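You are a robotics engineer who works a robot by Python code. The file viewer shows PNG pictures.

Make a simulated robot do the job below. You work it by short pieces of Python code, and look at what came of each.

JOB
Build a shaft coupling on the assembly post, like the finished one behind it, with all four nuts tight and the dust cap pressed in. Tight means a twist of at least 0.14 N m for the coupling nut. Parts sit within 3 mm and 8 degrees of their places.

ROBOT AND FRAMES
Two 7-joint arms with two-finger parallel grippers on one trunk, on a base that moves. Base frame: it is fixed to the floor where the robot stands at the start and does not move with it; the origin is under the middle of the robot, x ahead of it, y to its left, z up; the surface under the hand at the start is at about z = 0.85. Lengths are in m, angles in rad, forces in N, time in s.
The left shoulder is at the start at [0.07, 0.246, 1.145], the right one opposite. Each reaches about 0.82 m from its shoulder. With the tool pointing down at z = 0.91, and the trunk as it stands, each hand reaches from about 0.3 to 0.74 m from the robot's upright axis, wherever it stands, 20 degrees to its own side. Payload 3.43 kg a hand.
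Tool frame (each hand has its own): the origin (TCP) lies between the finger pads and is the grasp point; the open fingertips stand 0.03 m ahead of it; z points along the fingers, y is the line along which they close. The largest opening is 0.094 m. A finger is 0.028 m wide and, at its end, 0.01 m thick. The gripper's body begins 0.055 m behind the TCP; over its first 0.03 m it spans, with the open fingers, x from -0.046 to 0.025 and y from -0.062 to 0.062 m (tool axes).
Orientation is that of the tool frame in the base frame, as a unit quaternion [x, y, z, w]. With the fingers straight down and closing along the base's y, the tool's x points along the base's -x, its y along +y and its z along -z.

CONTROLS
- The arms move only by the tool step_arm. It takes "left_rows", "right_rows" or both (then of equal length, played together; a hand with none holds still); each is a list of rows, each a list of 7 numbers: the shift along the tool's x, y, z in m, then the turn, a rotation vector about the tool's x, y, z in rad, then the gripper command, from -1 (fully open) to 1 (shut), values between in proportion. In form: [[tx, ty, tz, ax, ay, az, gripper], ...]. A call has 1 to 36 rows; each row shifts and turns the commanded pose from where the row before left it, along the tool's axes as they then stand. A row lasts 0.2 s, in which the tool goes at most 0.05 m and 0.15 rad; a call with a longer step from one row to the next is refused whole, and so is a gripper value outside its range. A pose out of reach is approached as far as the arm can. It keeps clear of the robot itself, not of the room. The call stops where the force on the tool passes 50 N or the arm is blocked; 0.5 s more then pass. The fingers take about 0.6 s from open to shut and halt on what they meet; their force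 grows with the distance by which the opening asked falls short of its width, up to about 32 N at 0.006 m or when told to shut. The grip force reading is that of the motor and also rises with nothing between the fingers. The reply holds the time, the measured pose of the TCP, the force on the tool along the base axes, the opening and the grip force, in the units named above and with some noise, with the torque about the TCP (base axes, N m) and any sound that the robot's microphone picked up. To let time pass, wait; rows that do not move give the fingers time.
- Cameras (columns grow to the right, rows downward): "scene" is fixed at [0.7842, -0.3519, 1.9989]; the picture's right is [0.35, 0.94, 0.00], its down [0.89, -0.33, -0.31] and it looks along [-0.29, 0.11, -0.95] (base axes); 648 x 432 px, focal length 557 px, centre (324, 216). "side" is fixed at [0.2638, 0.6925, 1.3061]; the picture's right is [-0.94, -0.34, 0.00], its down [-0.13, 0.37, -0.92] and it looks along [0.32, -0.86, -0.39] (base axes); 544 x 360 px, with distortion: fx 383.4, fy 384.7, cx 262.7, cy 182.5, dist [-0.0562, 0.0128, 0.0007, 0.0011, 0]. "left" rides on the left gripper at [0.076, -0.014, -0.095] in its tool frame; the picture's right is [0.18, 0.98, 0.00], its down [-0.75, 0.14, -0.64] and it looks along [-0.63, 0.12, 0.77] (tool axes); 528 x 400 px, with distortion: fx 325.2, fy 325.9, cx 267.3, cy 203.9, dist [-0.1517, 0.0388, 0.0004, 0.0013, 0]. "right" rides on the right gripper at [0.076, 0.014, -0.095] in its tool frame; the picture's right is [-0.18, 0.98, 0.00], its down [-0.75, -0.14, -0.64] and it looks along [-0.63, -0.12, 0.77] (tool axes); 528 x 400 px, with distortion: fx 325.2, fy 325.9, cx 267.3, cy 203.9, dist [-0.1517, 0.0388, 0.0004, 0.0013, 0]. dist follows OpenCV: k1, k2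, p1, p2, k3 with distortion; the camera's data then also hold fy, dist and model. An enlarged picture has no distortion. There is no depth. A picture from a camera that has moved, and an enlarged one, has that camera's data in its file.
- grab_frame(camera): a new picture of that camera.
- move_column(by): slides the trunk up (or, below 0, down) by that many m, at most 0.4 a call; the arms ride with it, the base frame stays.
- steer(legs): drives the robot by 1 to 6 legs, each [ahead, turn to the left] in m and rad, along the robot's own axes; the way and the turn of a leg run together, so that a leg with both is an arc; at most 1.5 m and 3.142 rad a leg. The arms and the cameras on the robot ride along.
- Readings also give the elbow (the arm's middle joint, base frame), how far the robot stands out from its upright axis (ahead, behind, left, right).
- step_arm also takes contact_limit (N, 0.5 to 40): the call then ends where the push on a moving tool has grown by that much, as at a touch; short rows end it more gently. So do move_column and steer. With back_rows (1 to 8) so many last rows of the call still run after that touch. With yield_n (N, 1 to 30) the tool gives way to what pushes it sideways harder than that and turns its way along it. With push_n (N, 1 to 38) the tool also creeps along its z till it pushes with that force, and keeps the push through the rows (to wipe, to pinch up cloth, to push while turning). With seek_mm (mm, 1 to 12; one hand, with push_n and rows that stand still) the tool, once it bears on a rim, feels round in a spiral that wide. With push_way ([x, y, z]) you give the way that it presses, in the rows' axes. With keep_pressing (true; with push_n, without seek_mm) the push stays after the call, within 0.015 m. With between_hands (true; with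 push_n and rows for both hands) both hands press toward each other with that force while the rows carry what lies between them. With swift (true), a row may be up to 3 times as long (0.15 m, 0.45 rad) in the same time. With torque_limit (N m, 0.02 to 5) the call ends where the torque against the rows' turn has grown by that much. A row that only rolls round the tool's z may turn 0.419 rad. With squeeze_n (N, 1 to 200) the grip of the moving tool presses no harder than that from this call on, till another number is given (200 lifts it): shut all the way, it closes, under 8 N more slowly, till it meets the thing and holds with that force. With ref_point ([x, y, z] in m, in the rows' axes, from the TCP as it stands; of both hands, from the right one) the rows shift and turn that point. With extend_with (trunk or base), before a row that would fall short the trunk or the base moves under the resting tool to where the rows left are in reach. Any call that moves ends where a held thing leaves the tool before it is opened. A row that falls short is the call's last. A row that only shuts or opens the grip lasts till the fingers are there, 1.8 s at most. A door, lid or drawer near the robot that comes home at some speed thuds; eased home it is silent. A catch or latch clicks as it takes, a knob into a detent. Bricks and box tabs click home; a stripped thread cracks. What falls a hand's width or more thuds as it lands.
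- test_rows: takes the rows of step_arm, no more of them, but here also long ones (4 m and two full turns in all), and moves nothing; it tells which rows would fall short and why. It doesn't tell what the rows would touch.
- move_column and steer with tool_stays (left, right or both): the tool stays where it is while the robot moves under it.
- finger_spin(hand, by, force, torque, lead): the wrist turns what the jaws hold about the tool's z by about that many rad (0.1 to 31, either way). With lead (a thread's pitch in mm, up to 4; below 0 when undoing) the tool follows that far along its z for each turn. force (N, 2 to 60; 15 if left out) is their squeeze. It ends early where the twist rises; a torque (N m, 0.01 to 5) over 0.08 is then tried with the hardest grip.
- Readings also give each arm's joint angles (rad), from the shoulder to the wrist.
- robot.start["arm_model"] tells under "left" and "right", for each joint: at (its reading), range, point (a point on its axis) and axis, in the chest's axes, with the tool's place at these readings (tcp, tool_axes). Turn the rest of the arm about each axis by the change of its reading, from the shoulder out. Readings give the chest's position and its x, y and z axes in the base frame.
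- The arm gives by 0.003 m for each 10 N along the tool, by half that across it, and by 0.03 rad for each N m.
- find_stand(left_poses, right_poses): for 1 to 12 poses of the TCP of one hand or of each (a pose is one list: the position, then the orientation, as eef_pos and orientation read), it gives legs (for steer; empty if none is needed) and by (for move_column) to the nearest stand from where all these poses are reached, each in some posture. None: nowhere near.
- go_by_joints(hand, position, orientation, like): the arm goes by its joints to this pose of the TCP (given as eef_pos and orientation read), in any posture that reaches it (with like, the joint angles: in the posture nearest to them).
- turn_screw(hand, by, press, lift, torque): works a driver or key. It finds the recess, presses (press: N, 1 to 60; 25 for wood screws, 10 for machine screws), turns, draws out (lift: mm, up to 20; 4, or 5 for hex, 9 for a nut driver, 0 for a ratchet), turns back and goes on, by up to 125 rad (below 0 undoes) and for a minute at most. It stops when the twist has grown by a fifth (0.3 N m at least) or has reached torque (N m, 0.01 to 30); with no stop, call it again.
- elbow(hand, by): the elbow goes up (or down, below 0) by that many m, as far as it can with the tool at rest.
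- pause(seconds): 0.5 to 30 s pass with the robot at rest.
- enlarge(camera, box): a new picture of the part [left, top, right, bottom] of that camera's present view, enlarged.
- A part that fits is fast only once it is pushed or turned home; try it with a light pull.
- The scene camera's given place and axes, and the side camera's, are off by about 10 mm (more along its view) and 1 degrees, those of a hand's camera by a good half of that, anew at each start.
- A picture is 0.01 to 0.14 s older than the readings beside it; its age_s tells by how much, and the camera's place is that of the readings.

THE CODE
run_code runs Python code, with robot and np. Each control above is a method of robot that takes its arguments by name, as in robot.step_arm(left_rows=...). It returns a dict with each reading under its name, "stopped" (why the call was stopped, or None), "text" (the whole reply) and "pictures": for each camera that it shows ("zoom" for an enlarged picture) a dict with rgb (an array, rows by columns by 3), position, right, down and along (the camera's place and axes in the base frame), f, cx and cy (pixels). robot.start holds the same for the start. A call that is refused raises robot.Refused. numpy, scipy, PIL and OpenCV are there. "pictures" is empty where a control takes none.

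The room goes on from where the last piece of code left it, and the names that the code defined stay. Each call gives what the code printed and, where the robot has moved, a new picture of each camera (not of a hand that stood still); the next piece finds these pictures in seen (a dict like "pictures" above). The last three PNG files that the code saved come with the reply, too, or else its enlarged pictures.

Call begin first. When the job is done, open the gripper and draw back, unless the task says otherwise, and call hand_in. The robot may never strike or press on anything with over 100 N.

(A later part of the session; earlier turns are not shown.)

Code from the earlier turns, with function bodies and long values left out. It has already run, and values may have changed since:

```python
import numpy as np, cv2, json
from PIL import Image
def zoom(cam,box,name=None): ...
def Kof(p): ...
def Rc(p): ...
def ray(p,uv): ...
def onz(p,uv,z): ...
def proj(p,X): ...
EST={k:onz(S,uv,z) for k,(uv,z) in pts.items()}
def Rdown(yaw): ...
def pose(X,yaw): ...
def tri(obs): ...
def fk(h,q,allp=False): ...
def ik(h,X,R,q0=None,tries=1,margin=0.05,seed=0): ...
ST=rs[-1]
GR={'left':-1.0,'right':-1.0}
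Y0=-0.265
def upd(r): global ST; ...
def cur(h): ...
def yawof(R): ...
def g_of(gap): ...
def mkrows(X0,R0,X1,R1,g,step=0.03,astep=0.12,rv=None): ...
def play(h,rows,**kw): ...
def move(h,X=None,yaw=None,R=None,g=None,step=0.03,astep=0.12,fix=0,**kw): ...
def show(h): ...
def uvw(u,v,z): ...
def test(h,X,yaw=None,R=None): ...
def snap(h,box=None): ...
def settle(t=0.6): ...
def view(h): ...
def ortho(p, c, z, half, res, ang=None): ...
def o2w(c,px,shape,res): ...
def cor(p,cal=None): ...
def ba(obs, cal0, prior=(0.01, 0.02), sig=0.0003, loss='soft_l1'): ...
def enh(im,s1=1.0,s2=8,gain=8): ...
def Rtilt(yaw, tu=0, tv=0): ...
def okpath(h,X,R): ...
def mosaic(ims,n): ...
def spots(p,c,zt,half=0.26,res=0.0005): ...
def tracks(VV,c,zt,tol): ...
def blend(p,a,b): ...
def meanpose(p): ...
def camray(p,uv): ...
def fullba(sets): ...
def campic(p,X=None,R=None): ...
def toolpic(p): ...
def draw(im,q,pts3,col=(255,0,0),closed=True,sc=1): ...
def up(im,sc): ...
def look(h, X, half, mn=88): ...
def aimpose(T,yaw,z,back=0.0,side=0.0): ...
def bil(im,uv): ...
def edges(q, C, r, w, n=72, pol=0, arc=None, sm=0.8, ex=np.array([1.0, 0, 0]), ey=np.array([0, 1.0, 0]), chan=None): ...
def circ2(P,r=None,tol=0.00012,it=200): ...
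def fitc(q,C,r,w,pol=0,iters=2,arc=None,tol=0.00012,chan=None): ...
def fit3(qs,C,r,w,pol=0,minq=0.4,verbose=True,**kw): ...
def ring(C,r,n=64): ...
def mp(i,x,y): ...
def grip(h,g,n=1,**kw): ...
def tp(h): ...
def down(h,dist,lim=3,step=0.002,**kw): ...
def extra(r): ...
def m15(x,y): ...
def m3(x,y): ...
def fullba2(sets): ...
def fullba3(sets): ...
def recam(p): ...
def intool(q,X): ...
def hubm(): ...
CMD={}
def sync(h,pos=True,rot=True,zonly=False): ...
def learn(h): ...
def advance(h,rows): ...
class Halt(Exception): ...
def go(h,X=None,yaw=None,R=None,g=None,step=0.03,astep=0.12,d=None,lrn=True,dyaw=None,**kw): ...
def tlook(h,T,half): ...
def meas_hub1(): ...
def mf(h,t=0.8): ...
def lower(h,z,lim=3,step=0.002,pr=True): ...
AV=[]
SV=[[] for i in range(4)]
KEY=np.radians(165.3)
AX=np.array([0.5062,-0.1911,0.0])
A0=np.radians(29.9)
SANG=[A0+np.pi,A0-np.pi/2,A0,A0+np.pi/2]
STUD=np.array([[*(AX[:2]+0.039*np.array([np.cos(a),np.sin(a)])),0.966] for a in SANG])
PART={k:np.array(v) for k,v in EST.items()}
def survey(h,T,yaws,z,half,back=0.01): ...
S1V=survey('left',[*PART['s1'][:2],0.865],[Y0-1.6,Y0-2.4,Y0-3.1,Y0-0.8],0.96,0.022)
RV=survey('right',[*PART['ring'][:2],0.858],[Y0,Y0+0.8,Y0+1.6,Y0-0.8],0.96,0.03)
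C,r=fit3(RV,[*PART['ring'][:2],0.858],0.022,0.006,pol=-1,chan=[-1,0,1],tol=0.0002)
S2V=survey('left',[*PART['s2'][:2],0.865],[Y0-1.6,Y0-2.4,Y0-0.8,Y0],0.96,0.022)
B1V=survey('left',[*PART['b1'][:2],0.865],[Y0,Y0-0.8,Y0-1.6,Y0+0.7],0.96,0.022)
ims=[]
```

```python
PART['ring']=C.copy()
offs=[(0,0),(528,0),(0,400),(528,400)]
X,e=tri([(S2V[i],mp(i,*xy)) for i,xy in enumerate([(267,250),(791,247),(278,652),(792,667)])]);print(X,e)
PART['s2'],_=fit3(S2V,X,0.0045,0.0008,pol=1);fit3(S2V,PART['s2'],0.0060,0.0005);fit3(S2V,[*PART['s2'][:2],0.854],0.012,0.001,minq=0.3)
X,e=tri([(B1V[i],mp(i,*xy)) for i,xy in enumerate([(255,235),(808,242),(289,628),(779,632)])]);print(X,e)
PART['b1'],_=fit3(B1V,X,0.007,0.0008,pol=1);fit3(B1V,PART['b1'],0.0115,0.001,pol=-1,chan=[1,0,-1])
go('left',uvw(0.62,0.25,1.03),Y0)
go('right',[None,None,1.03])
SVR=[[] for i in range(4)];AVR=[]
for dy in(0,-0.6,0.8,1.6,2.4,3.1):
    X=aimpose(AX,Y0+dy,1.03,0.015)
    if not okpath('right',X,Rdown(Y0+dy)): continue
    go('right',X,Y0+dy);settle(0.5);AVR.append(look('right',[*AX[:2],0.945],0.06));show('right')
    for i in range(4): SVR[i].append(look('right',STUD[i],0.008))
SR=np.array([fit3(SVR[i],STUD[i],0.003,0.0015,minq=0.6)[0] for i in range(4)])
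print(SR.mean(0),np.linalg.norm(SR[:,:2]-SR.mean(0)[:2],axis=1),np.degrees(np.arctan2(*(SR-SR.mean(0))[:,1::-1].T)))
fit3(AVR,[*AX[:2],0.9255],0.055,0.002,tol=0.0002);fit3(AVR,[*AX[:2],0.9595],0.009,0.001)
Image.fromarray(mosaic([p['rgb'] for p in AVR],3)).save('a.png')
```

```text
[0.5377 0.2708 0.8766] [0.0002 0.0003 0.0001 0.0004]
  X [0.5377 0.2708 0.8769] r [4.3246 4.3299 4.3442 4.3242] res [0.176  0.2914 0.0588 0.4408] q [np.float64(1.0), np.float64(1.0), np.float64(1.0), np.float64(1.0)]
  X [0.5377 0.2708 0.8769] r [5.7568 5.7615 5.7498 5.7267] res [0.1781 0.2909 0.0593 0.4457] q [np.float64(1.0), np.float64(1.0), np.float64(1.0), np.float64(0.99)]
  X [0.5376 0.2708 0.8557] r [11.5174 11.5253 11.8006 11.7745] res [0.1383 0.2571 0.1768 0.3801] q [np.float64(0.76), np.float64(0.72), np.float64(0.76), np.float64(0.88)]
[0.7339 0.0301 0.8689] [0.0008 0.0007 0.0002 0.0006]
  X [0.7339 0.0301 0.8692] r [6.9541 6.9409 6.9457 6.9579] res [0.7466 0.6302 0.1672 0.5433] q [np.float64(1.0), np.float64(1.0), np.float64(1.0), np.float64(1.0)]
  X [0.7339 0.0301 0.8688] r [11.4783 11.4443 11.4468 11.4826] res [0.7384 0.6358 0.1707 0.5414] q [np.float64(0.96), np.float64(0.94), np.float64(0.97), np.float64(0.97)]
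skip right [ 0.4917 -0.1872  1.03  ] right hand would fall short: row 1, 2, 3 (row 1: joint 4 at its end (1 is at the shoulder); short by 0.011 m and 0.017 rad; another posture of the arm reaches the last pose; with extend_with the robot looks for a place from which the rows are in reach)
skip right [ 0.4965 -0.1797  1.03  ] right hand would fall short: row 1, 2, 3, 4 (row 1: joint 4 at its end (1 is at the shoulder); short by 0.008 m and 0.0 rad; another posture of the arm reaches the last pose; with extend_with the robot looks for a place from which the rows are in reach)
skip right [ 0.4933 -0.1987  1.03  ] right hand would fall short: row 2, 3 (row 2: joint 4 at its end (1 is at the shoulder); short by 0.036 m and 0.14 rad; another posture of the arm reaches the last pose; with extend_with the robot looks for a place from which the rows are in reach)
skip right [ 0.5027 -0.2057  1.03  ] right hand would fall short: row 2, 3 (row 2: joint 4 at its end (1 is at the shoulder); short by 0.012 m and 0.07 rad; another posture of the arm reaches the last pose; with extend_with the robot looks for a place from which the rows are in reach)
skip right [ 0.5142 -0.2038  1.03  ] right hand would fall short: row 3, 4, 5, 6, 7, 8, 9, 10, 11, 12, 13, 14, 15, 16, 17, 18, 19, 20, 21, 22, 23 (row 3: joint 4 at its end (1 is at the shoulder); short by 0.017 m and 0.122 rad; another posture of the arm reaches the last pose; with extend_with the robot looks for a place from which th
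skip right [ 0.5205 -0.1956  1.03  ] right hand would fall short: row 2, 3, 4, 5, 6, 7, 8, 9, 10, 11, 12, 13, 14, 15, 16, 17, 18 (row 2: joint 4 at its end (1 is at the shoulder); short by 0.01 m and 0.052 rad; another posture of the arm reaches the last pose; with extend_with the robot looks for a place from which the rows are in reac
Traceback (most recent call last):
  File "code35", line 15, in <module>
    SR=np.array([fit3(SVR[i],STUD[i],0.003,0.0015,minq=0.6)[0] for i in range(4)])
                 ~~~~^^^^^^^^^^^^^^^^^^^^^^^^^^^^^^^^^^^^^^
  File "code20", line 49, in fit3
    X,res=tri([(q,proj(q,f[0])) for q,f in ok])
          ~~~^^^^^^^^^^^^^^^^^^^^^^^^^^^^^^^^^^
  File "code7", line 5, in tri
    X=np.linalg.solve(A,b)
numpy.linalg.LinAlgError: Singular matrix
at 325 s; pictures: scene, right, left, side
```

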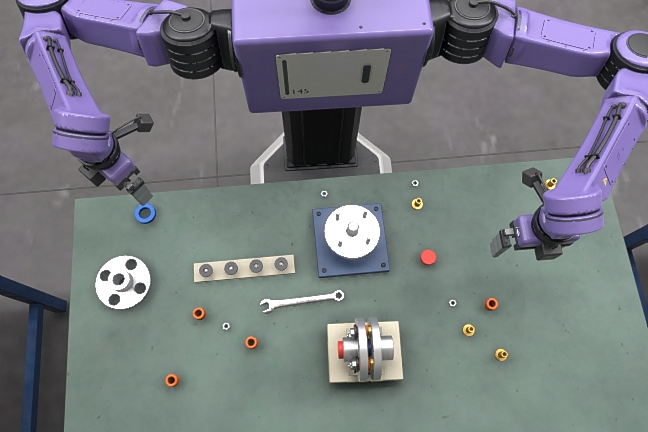

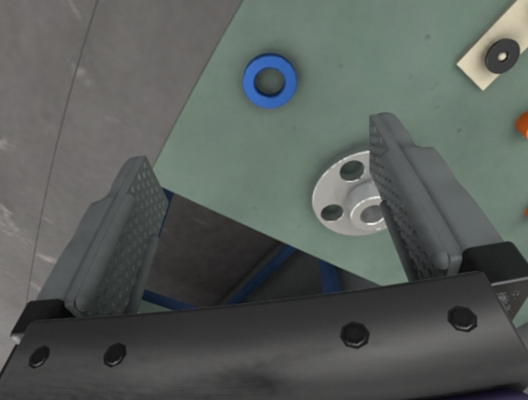

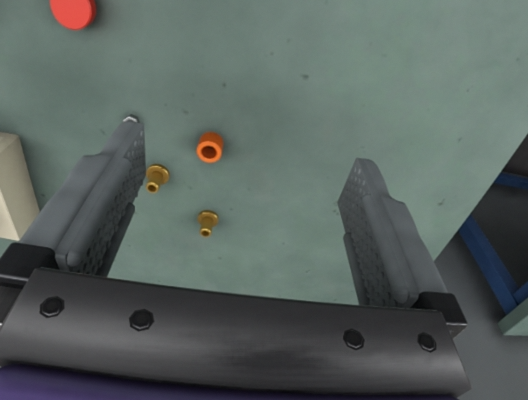

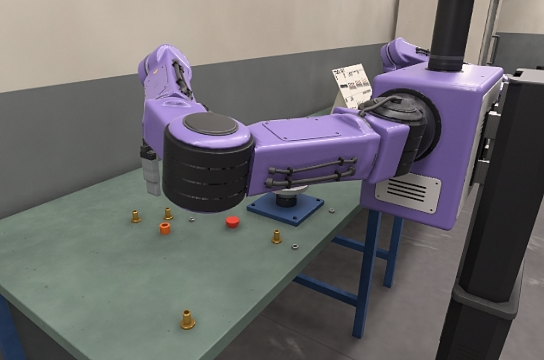

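```python
def shoulder(h):
    c=np.array(ST['chest position']);A=np.array(ST['chest axes'])
    return c+0.07*A[0]+(0.246 if h=='left' else -0.246)*A[1]
YLO={'left':Y0-4.4,'right':Y0-1.2};YHI={'left':Y0+1.2,'right':Y0+4.4}
def unw(h,y):
    mid=0.5*(YLO[h]+YHI[h]);return mid+(y-mid+np.pi)%(2*np.pi)-np.pi
def arcrows(h,X,yaw,step=0.03,astep=0.12):
    X0,R0=CMD[h];s=shoulder(h)[:2];X=np.array(X,float)
    a=X0[:2]-s;b=X[:2]-s;r0,r1=np.linalg.norm(a),np.linalg.norm(b);t0,t1=np.arctan2(a[1],a[0]),np.arctan2(b[1],b[0])
    y0=unw(h,yawof(R0));y1=unw(h,yaw)
    Ln=np.sqrt((max(r0,r1)*(t1-t0))**2+(r1-r0)**2+(X[2]-X0[2])**2)
    n=int(max(1,np.ceil(Ln/step),np.ceil(abs(y1-y0)/astep)))
    rows=[];Xp,Rp=X0,R0
    for i in range(1,n+1):
        f=i/n;t=t0+f*(t1-t0);r=r0+f*(r1-r0)
        Xi=np.r_[s+r*np.array([np.cos(t),np.sin(t)]),X0[2]+f*(X[2]-X0[2])];Ri=Rdown(y0+f*(y1-y0))
        rows.append([*map(float,Rp.inv().apply(Xi-Xp)),*map(float,(Rp.inv()*Ri).as_rotvec()),float(GR[h])]);Xp,Rp=Xi,Ri
    return rows
def travel(h,X,yaw,step=0.03,astep=0.13,soft=False):
    rows=arcrows(h,X,yaw,step,astep)
    for i in range(0,len(rows),36):
        part=rows[i:i+36]
        t=robot.test_rows(**{h+'_rows':part})['text']
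        if not t.startswith('every'):
            if soft: print('skip',t[:200]);return False
            raise Halt(t)
        r=play(h,part)
        if r['stopped']: sync(h);raise Halt(r['stopped'])
        advance(h,part)
        ex=[l for l in extra(r) if 'joints allow' not in l]
        if ex: print(ex)
    if not learn(h): sync(h);raise Halt('off target')
    return True
SVR=[[] for i in range(4)];AVR=[]
for dy in(0,-0.6,0.8,1.6,2.4,3.1):
    X=aimpose(AX,Y0+dy,1.03,0.015)
    if not travel('right',X,Y0+dy,soft=True): continue
    settle(0.5);AVR.append(look('right',[*AX[:2],0.945],0.06));show('right')
    for i in range(4): SVR[i].append(look('right',STUD[i],0.008))
SR=np.array([fit3(SVR[i],STUD[i],0.003,0.0015,minq=0.6)[0] for i in range(4)])
print(SR.mean(0),np.linalg.norm(SR[:,:2]-SR.mean(0)[:2],axis=1),np.degrees(np.arctan2(*(SR-SR.mean(0))[:,1::-1].T)))
fit3(AVR,[*AX[:2],0.9255],0.055,0.002,tol=0.0002);fit3(AVR,[*AX[:2],0.9595],0.009,0.001)
Image.fromarray(mosaic([p['rgb'] for p in AVR],3)).save('a.png')
```

```text
right X [ 0.4947 -0.1862  1.0302] yaw -0.265 zax [ 0.0022  0.0017 -1.    ] F [0.4, -0.5, 0.3] T [0.04, -0.01, 0.04] gap 0.0937 gf 0.0 q [1.763, 0.321, 1.623, 1.936, -0.716, -1.965, 2.255] chestz 1.1445
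right X [ 0.4961 -0.1795  1.0297] yaw -0.863 zax [ 0.  0. -1.] F [-1.2, 0.7, -1.1] T [0.04, -0.02, 0.02] gap 0.0937 gf 0.1 q [1.904, 0.286, 1.497, 1.908, -0.696, -1.799, 2.744] chestz 1.1455
right X [ 0.4957 -0.1986  1.0301] yaw 0.537 zax [-0.0025  0.0014 -1.    ] F [-0.3, -0.5, -0.5] T [-0.01, -0.02, -0.01] gap 0.0937 gf 0.0 q [1.611, 0.342, 1.744, 1.955, -0.721, -2.143, 1.55] chestz 1.1483
right X [ 0.5032 -0.2053  1.0298] yaw 1.337 zax [-0.0012  0.0016 -1.    ] F [-0.1, 0.1, 0.3] T [0.0, -0.02, 0.01] gap 0.0937 gf 0.0 q [1.452, 0.316, 1.888, 1.932, -0.677, -2.386, 0.881] chestz 1.1461
right X [ 0.5149 -0.2031  1.0307] yaw 2.136 zax [-0.0008  0.0027 -1.    ] F [0.2, 0.3, -0.7] T [-0.01, 0.02, 0.0] gap 0.0937 gf 0.1 q [1.405, 0.281, 1.92, 1.885, -0.684, -2.45, 0.101] chestz 1.1483
right X [ 0.5207 -0.1947  1.0302] yaw 2.836 zax [-0.0003 -0.002  -1.    ] F [-0.1, 0.9, 0.1] T [-0.01, -0.01, 0.01] gap 0.0937 gf 0.1 q [1.452, 0.255, 1.888, 1.843, -0.693, -2.403, -0.639] chestz 1.1456
  X [ 0.4717 -0.2109  0.9655] r [2.9521 2.9636 2.968  3.0246 2.9827 2.9609] res [0.4824 0.3371 0.2051 0.3223 0.1599 0.1731] q [np.float64(1.0), np.float64(0.93), np.float64(0.92), np.float64(0.85), np.float64(0.93), np.float64(1.0)]
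  X [ 0.5247 -0.2252  0.9656] r [2.9462 2.9542 2.963  2.968  3.0853 3.0032] res [0.5038 0.2908 0.3361 0.4753 0.3212 0.2464] q [np.float64(0.89), np.float64(1.0), np.float64(1.0), np.float64(0.82), np.float64(0.83), np.float64(0.79)]
  X [ 0.5391 -0.1722  0.9655] r [2.9579 2.9798 2.9766 2.9485 2.9838 2.9489] res [0.5222 0.3629 0.4042 0.5544 0.344  0.2836] q [np.float64(0.99), np.float64(0.93), np.float64(1.0), np.float64(1.0), np.float64(1.0), np.float64(0.83)]
  X [ 0.4861 -0.1579  0.9655] r [2.9492 2.9524 2.9769 2.9642 2.9763 2.9653] res [0.4806 0.3978 0.3236 0.5048 0.2412 0.1941] q [np.float64(1.0), np.float64(1.0), np.float64(0.74), np.float64(1.0), np.float64(1.0), np.float64(1.0)]
[ 0.5054 -0.1915  0.9655] [0.0388 0.0388 0.0388 0.0388] [-150.149   -60.1837   29.8104  119.8397]
  X [ 0.5055 -0.1916  0.9255] r [54.8391 54.8941 55.0138 54.6588 54.917  54.782 ] res [0.3696 0.4139 0.2963 0.4171 0.3746 0.2227] q [np.float64(0.72), np.float64(0.89), np.float64(0.78), np.float64(0.85), np.float64(0.89), np.float64(0.92)]
  X [ 0.5054 -0.1913  0.9586] r [9.0536 8.7329 9.0525 8.635  8.802  8.8105] res [0.7022 0.0528 0.2209 0.7022 0.0912 0.1098] q [np.float64(0.47), np.float64(0.56), np.float64(0.76), np.float64(0.56), np.float64(0.67), np.float64(0.75)]
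at 342 s; pictures: scene, right, side, a.png
```

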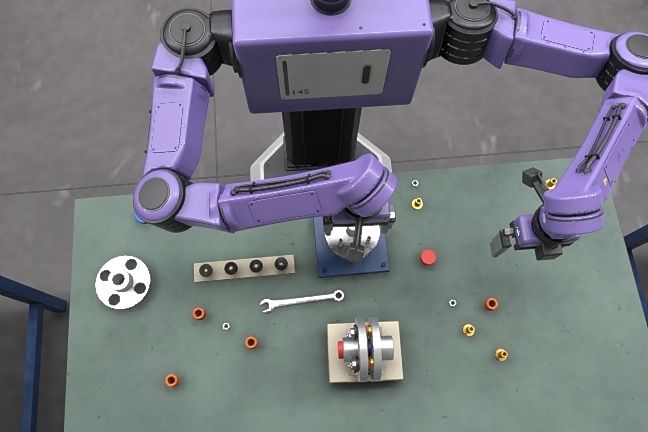

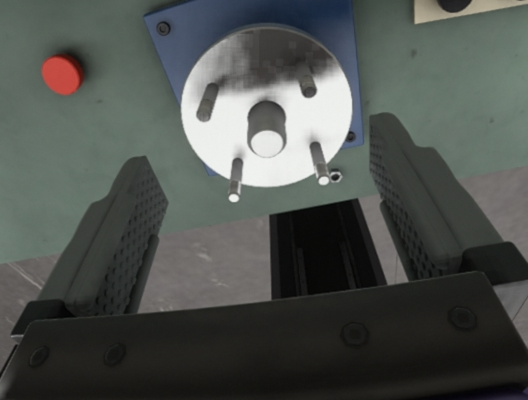

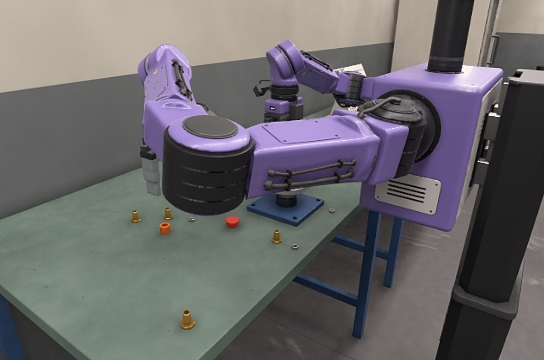

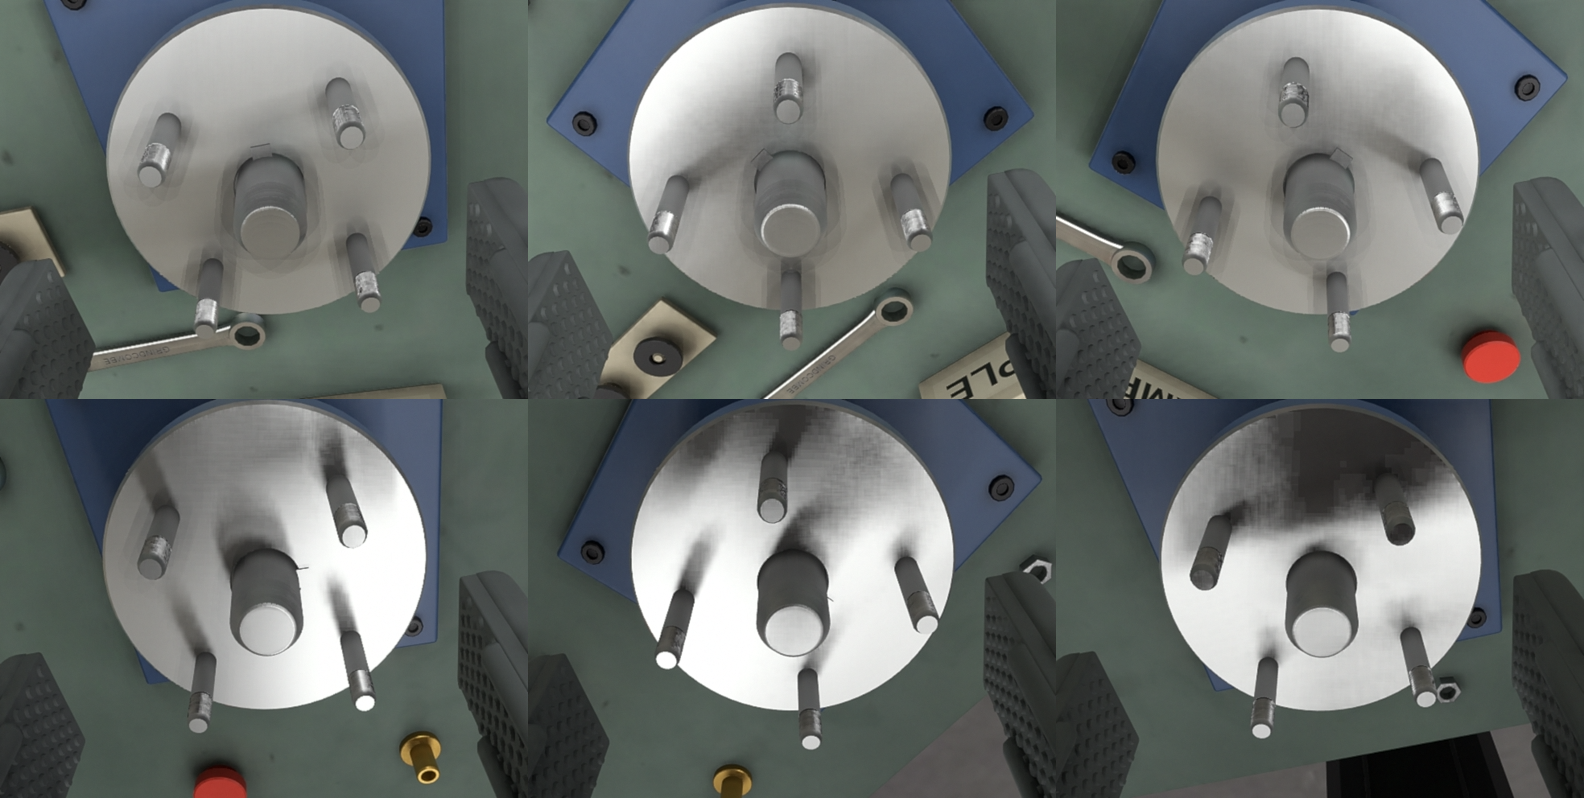

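```python
AXH={'left':np.array([0.5062,-0.1911,0]),'right':np.array([0.5054,-0.1914,0])}
ZS={'left':0.9663,'right':0.9655}
def stud(h,i): return np.r_[AXH[h][:2]+0.0388*np.array([np.cos(SANG[i]),np.sin(SANG[i])]),ZS[h]]
ZT={'left':0.8793,'right':0.8796}  # TCP z with tips on the table
def hover_fit(h,P,r,w,half,**kw):
    q=look(h,P,half);C,rr,ql,_=fitc(q,P,r,w,**kw)
    return q,C,rr,ql
def close_on(h,width):
    grip(h,g_of(width+0.001));grip(h,g_of(width-0.003));r=grip(h,1.0)
    print('closed gap',ST[h+'_finger_gap'],'gf',ST[h+'_grip_force'])
h='right';P=PART['ring']
travel(h,[*(AX[:2]+[0,0]),1.03],Y0)
GR[h]=g_of(0.056)
travel(h,[P[0],P[1],0.97],Y0,step=0.03) if False else None
travel(h,uvw(0.55,-0.3,1.02),Y0);travel(h,[P[0],P[1],0.96],Y0)
go(h,[P[0],P[1],0.915]);settle(0.5)
q,C,rr,ql=hover_fit(h,P,0.0217,0.003,0.03,pol=-1,chan=[-1,0,1],tol=0.0002);print(C,rr,ql,intool(q,C))
P=0.5*(P+C)
go(h,[P[0],P[1],0.90]);lower(h,ZT[h]+0.0015,lim=3)
close_on(h,0.044)
go(h,d=[0,0,0.03],step=0.01);print(mf(h))
q=tlook(h,[0,0,0.022],0.03);C,rr,ql,_=fitc(q,[0,0,0.0215],0.0217,0.002,pol=-1,chan=[-1,0,1],tol=0.0002);print(C,rr,ql)
C2,rr,ql,_=fitc(q,[0,0,0.0215],0.0122,0.001);print(C2,rr,ql)
im=q['rgb'].copy();draw(im,q,ring(C2,rr));Image.fromarray(im).save('a.png')
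```

```text
[ 0.2986 -0.5863  0.8597] 0.020904567191539818 0.5138888888888888 [ 0.001  -0.0004  0.0531]
lower right free  [] X [ 0.2982 -0.5853  0.881 ] dCMD [-0.1  0.5 -0.1] F [0.16 0.15 0.12] T [-0.04, 0.01, -0.04] gap 0.0555
closed gap 0.0003 gf 19.8
[-0.23  0.04  0.28]
[-0.0005 -0.0004  0.0215] 0.022549799324450955 0.5277777777777778
[0.     0.0002 0.0215] 0.012457341856424787 0.5416666666666666
at 362 s; pictures: scene, right, side, a.png
```

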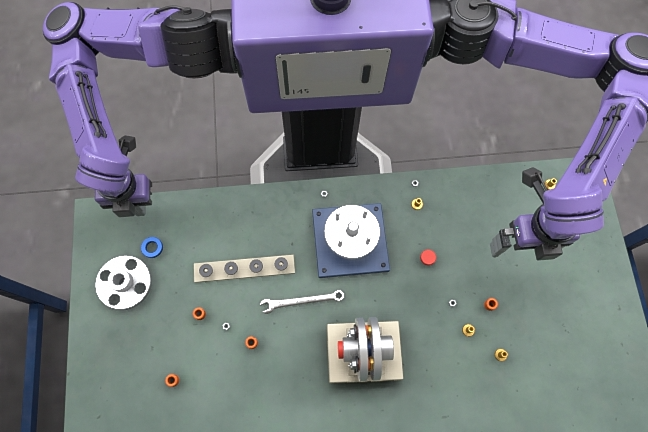

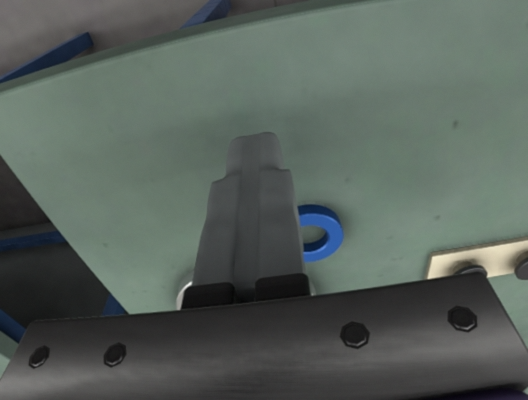

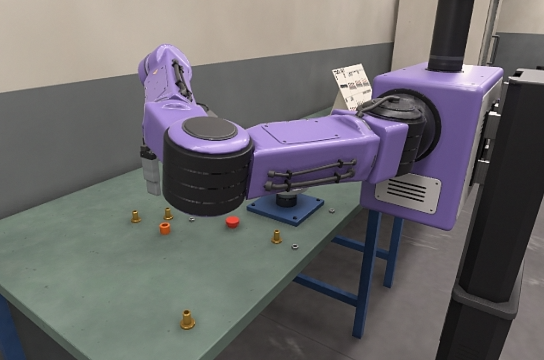

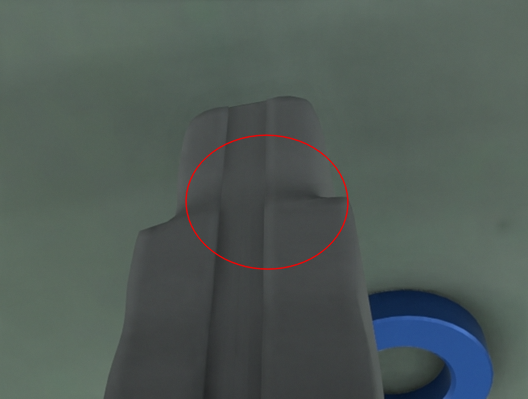

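```python
P=onz(seen['scene'],(152,247),0.86)+(PART['ring']-EST['ring'])*[1,1,0];print(P)
go(h,[None,None,0.97]);GR[h]=-1.0
RV=survey(h,P,[Y0,Y0-0.6,Y0+0.8,Y0+1.6],0.97,0.035)
C,r=fit3(RV,[*P[:2],0.8597],0.0217,0.006,pol=-1,chan=[-1,0,1],tol=0.0002);PART['ring']=C
Image.fromarray(mosaic([p['rgb'] for p in RV],2)).save('a.png')
go(h,[None,None,1.0])
H2V=survey(h,[*PART['hub2'][:2],0.875],[Y0+1.6,Y0+0.8,Y0,Y0-0.8],1.0,0.068)
Image.fromarray(mosaic([p['rgb'] for p in H2V],2)).save('b.png')
```

```text
[ 0.3775 -0.5901  0.86  ]
  X [ 0.3766 -0.5912  0.8586] r [21.7877 21.8158 21.872  21.9629] res [0.1601 0.118  0.4672 0.261 ] q [np.float64(1.0), np.float64(1.0), np.float64(1.0), np.float64(1.0)]
at 383 s; pictures: scene, right, side, a.png, b.png
```

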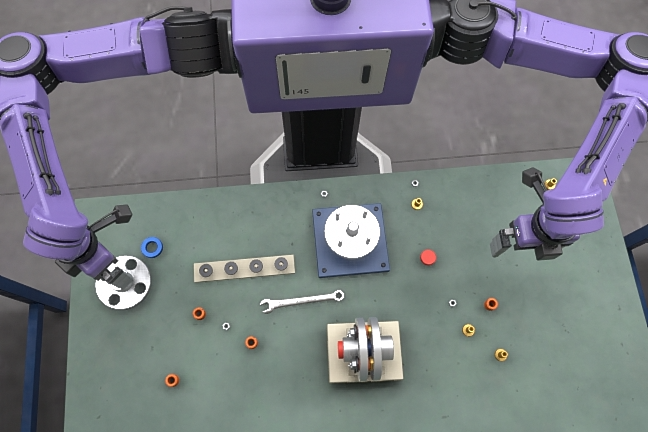

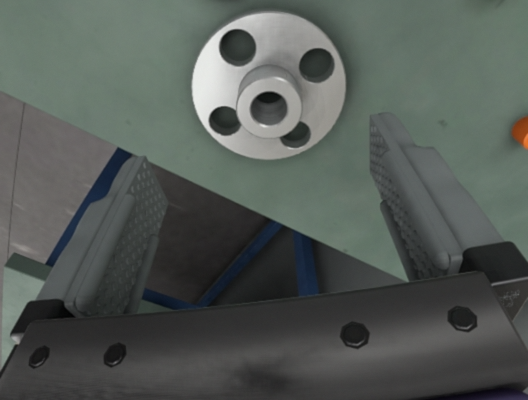

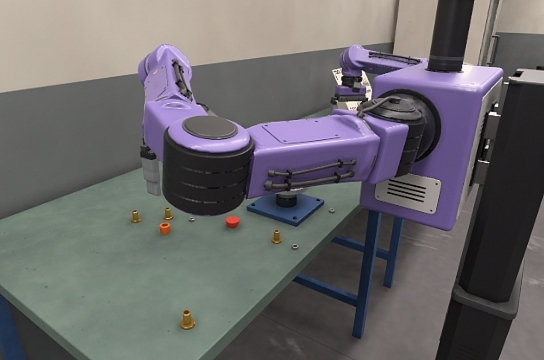

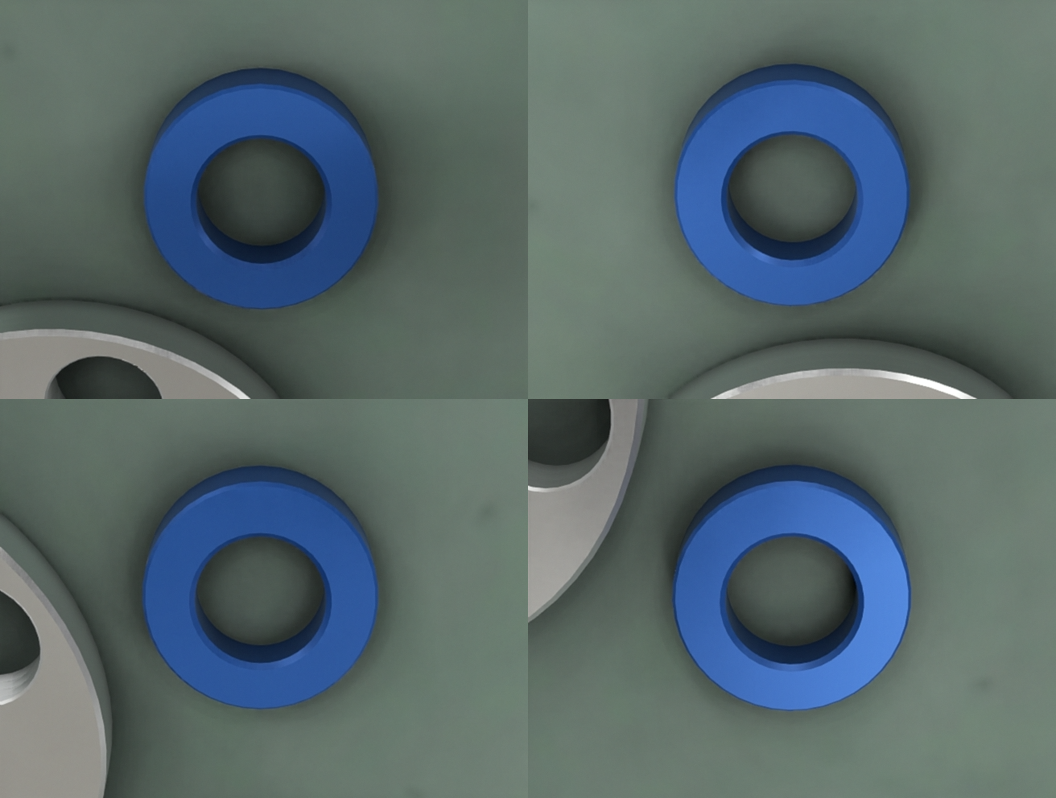

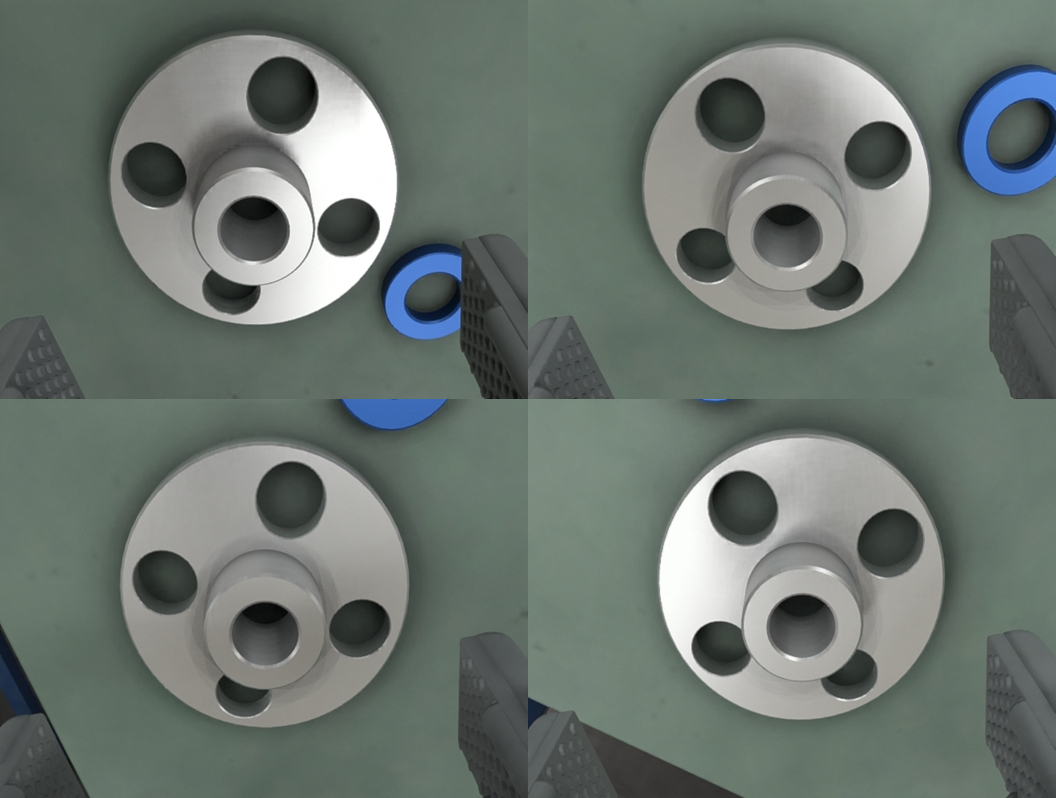

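```python
P=PART['ring'];yw=-0.9
GR[h]=g_of(0.056)
travel(h,[P[0],P[1],0.96],yw);go(h,[P[0],P[1],0.90]);lower(h,ZT[h]+0.0008,lim=3)
ims=[tlook(h,[0,0,0.022],0.035)['rgb']]
r=grip(h,g_of(0.047),squeeze_n=5);print(extra(r),ST[h+'_finger_gap'],ST[h+'_grip_force']);ims.append(tlook(h,[0,0,0.022],0.035)['rgb'])
r=grip(h,1.0,squeeze_n=5);print(extra(r),ST[h+'_finger_gap'],ST[h+'_grip_force']);ims.append(tlook(h,[0,0,0.022],0.035)['rgb'])
print(mf(h),ST[h+'_finger_gap'],ST[h+'_grip_force']);ims.append(tlook(h,[0,0,0.022],0.035)['rgb'])
Image.fromarray(mosaic(ims,2)).save('a.png')
```

```text
lower right free  [] X [ 0.3778 -0.5916  0.8799] dCMD [ 1.2 -0.5 -0.5] F [-0.05 -0.51  0.83] T [0.02, -0.03, 0.0] gap 0.0559
["right joints allow a turn about the tool's z of: [1.222, -5.061]"] 0.0469 0.0
["right joints allow a turn about the tool's z of: [1.222, -5.061]"] 0.0437 7.6
[-0.1   0.12  0.2 ] 0.0436 6.8
at 391 s; pictures: scene, right, side, a.png
```

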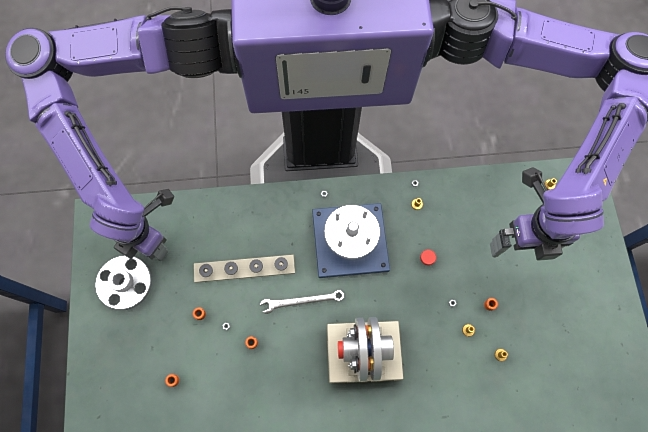

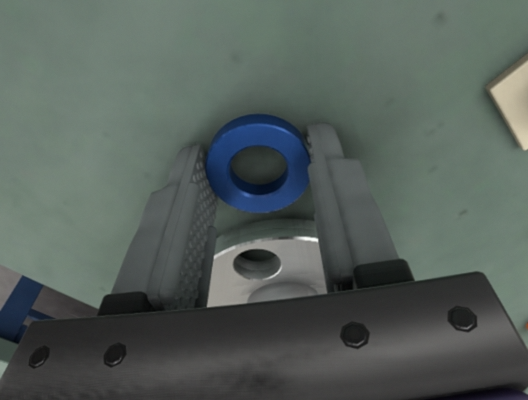

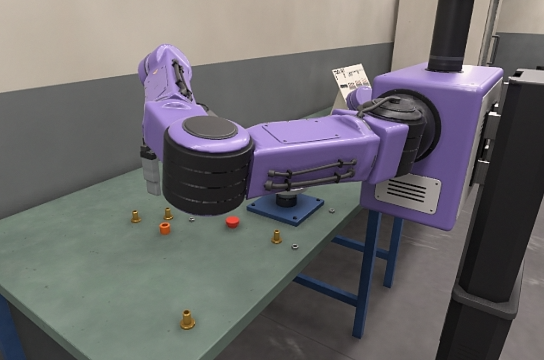

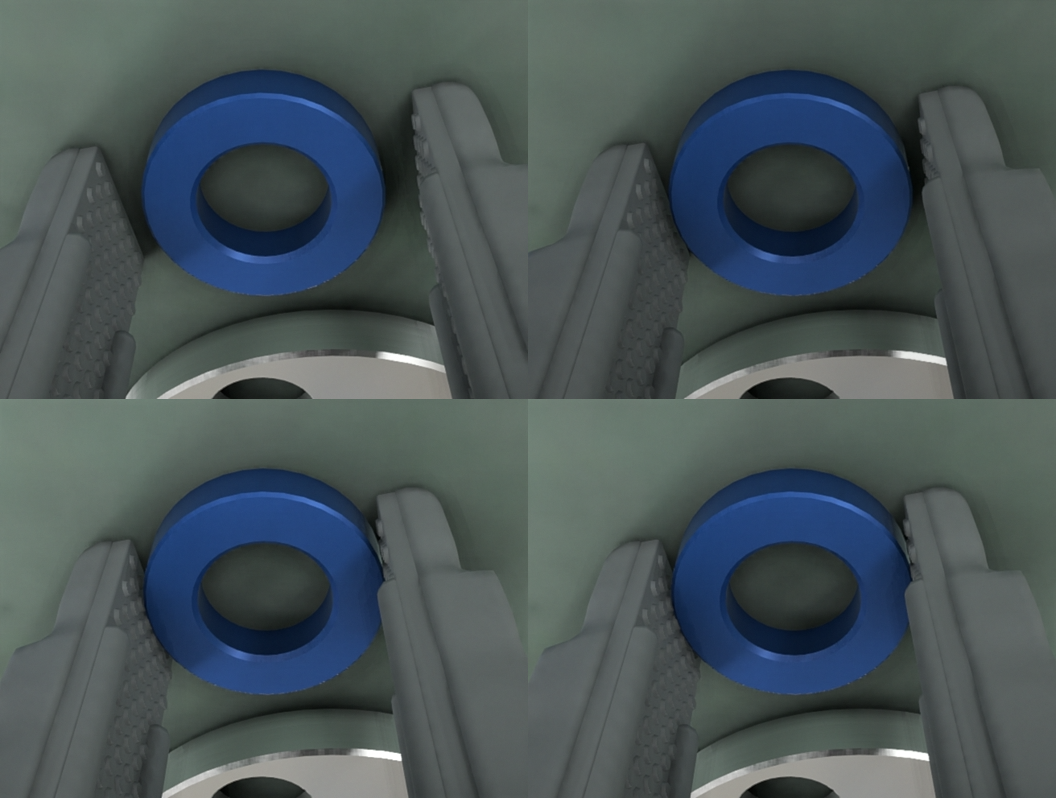

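```python
def inhand_ring():
    q=tlook(h,[0,0,0.022],0.03)
    C,rr,ql,_=fitc(q,[0,0,0.0212],0.0133,0.0007);print('in hand',C*1000,rr*1000,ql,'gap',ST[h+'_finger_gap'])
    im=q['rgb'].copy();draw(im,q,ring(C,rr));return C,im
C0,im0=inhand_ring()
go(h,d=[0,0,0.02],step=0.005);settle();C1,im1=inhand_ring()
go(h,[None,None,1.02],step=0.02)
yw=np.radians(-15.1)
travel(h,[*AXH[h][:2],1.02],yw,step=0.02);settle();C2,im2=inhand_ring()
tg=AXH[h]-Rdown(yw).apply([C2[0],C2[1],0])
go(h,[tg[0],tg[1],0.997]);settle()
q=look(h,[*AX[:2],0.955],0.05)
Image.fromarray(mosaic([im0,im1,im2,q['rgb']],2)).save('a.png');print(q['TX'],tg)
zoom('side',[245,130,335,215],'c.png');
```

```text
in hand [-0.0908 -0.1918 21.2   ] 13.33018567354007 0.9166666666666666 gap 0.0436
in hand [-0.0862 -0.1961 21.2   ] 13.331637767182913 0.9444444444444444 gap 0.0436
in hand [-0.3566 -0.1074 21.2   ] 13.12240491642066 0.7361111111111112 gap 0.0436
[ 0.5054 -0.193   0.9969] [ 0.5051 -0.1912  0.    ]
at 402 s; pictures: scene, right, side, a.png, c.png
```

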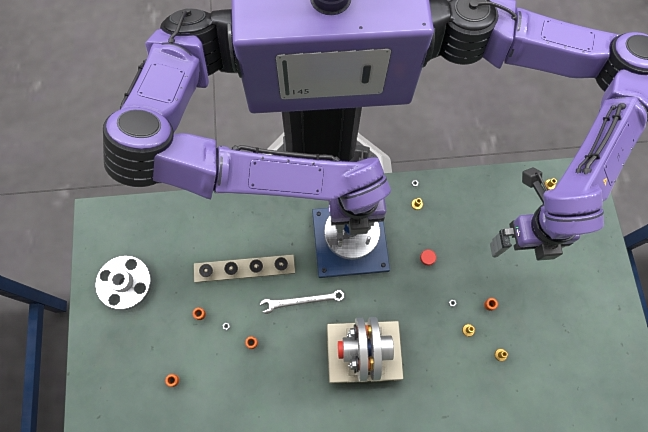

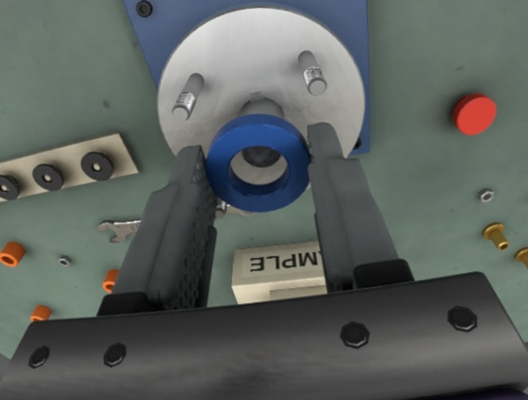

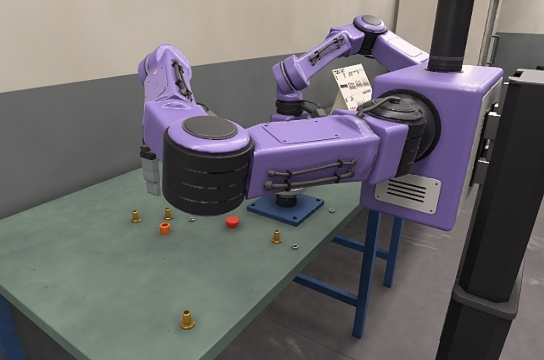

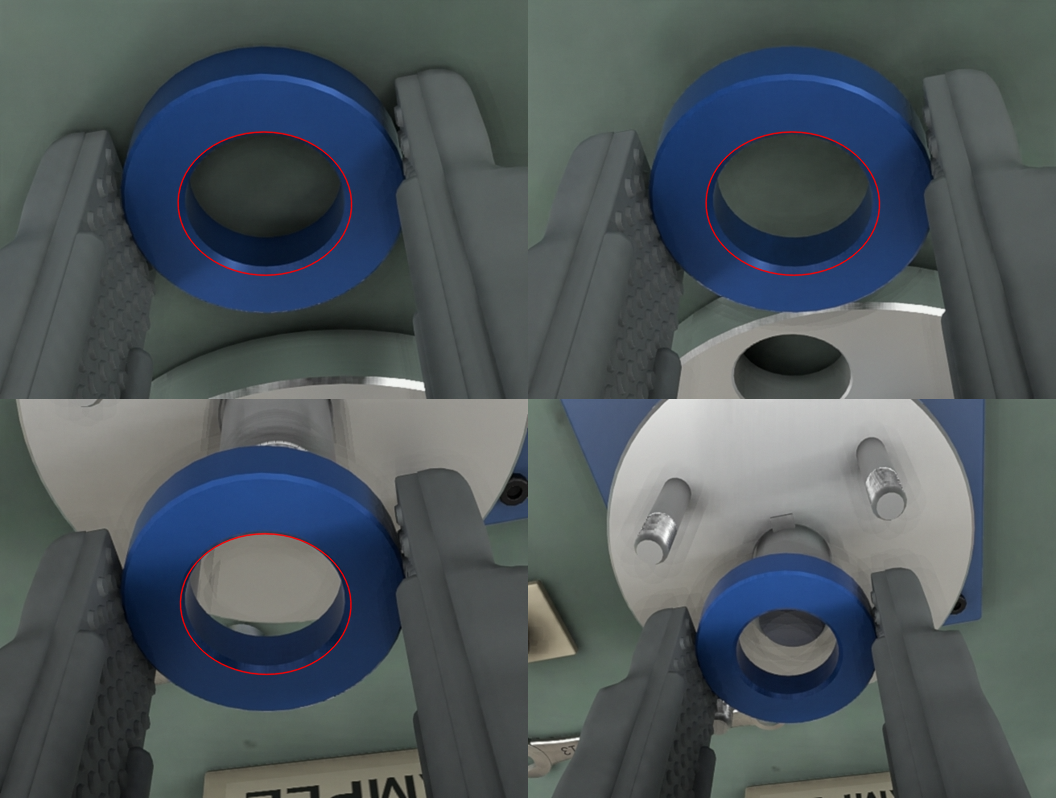

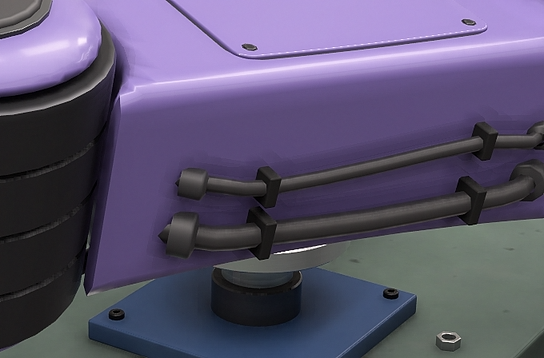

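```python
def selfloc(h,ids,r=0.00296,z=None,pts=None,pr=True):
    # true tool position (in the frame of the stud map) from the stud tops seen by the hand camera
    obs=[]
    for i in ids:
        S0=stud(h,i) if pts is None else pts[i]
        q=look(h,S0,0.008);C,rr,ql,_=fitc(q,S0,r,0.0016)
        if abs(rr-r)>0.00015: C,rr,ql,_=fitc(q,C,r,0.0004)
        if ql>0.6 and abs(rr-r)<0.00015: obs.append((S0,ray(q,proj(q,C))[0],q))
        elif pr: print('  stud',i,'poor',round(rr*1000,2),round(ql,2))
    if not obs: return None
    q=obs[0][2];A=np.zeros((3,3));b=np.zeros(3)
    for S0,v,_ in obs:
        M=(np.eye(3)-np.outer(v,v))/0.00008**2;A+=M;b+=M@(S0-q['position'])
    pri=0.5*(CMD[h][0]-q['TX']);W=np.eye(3)/0.0004**2
    d=np.linalg.solve(A+W,b+W@pri)
    Xt=q['TX']+d
    if pr: print('  selfloc n',len(obs),'true-CMD',((Xt-CMD[h][0])*1000).round(2),'true-read',(d*1000).round(2),'tilt',q['TR'].as_matrix()[:2,2])
    return Xt,q['TR']
Xt,Rt=selfloc(h,[0,3])
tg=AXH[h]-Rdown(yw).apply([-0.0001,-0.0002,0])
print((Xt-tg)[:2]*1000)
go(h,[None,None,1.003]);go(h,[tg[0],tg[1],0.994]);settle(0.5)
Xt,Rt=selfloc(h,[0,3]);print((Xt-tg)[:2]*1000)
```

```text
selfloc n 2 true-CMD [-0.04 -0.99 -0.24] true-read [-0.39  0.65 -0.13] tilt [0.0025 0.0032]
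[-0.296  -1.1453]
  selfloc n 2 true-CMD [0.61 0.12 0.11] true-read [-0.19  0.06  0.23] tilt [0.0017 0.0021]
[0.667  0.1162]
at 404 s; pictures: scene, side, 845_zoom.png, 851_zoom.png, 852_zoom.png
```

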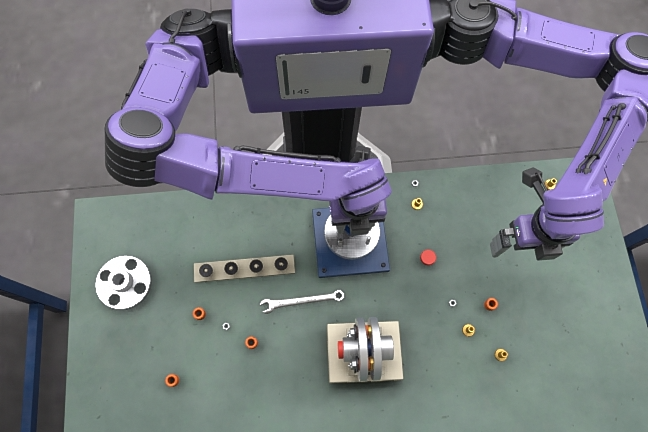

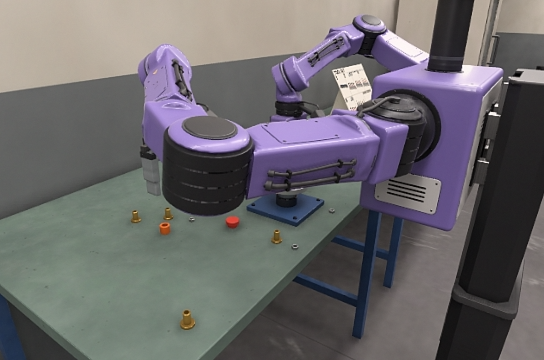

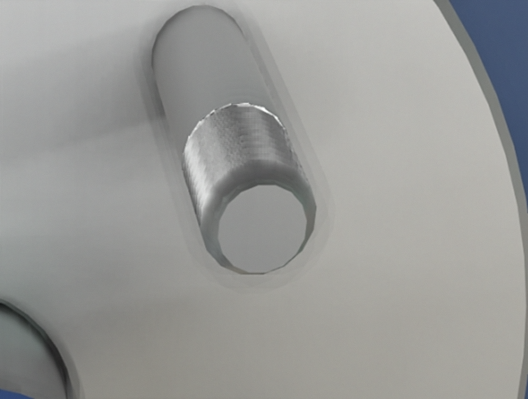

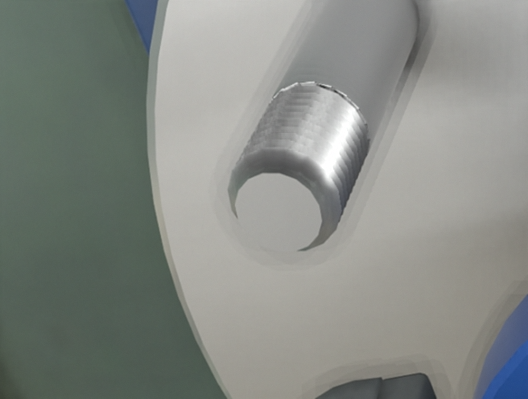

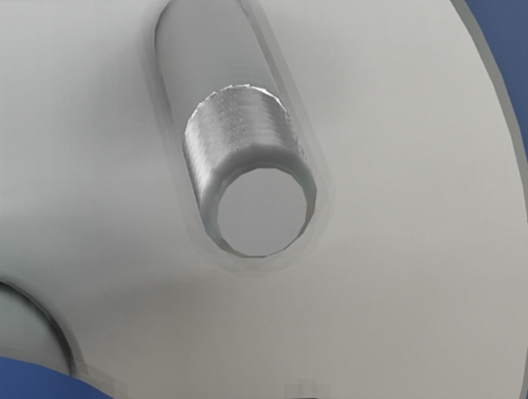

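```python
for z in(0.980,0.962,0.953):
    st,X,F=lower(h,z,lim=3,step=0.001)
    if st: break
im0=tlook(h,[0,0,0.022],0.04)['rgb']
if X[2]<0.9575:
    r=grip(h,g_of(0.052));print(extra(r),mf(h))
    go(h,[None,None,1.02],step=0.01)
    settle();q=look(h,[*AX[:2],0.94],0.06);Image.fromarray(mosaic([im0,q['rgb']],2)).save('a.png')
    print(fitc(q,[*AXH[h][:2],0.9345],0.0217,0.002,pol=-1,chan=[-1,0,1],tol=0.0002)[:3])
```

```text
lower right free  [] X [ 0.5062 -0.1913  0.9795] dCMD [ 0.8 -0.1 -0.5] F [ 0.14  0.15 -0.17] T [-0.01, 0.03, 0.0] gap 0.0436
lower right free  [] X [ 0.5068 -0.1911  0.9621] dCMD [1.4 0.1 0.1] F [-0.08  0.29 -0.27] T [0.02, -0.03, 0.05] gap 0.0436
lower right STOP  [] X [ 0.5059 -0.1911  0.9551] dCMD [0.5 0.  0. ] F [ 0.76 -0.09  0.46] T [-0.07, -0.05, 0.02] gap 0.0436
["right joints allow a turn about the tool's z of: [1.92, -5.76]"] [-0.17  0.18  0.52]
(array([ 0.5064, -0.1907,  0.9345]), np.float64(0.021852338106719296), np.float64(0.875))
at 420 s; pictures: scene, right, side, a.png
```

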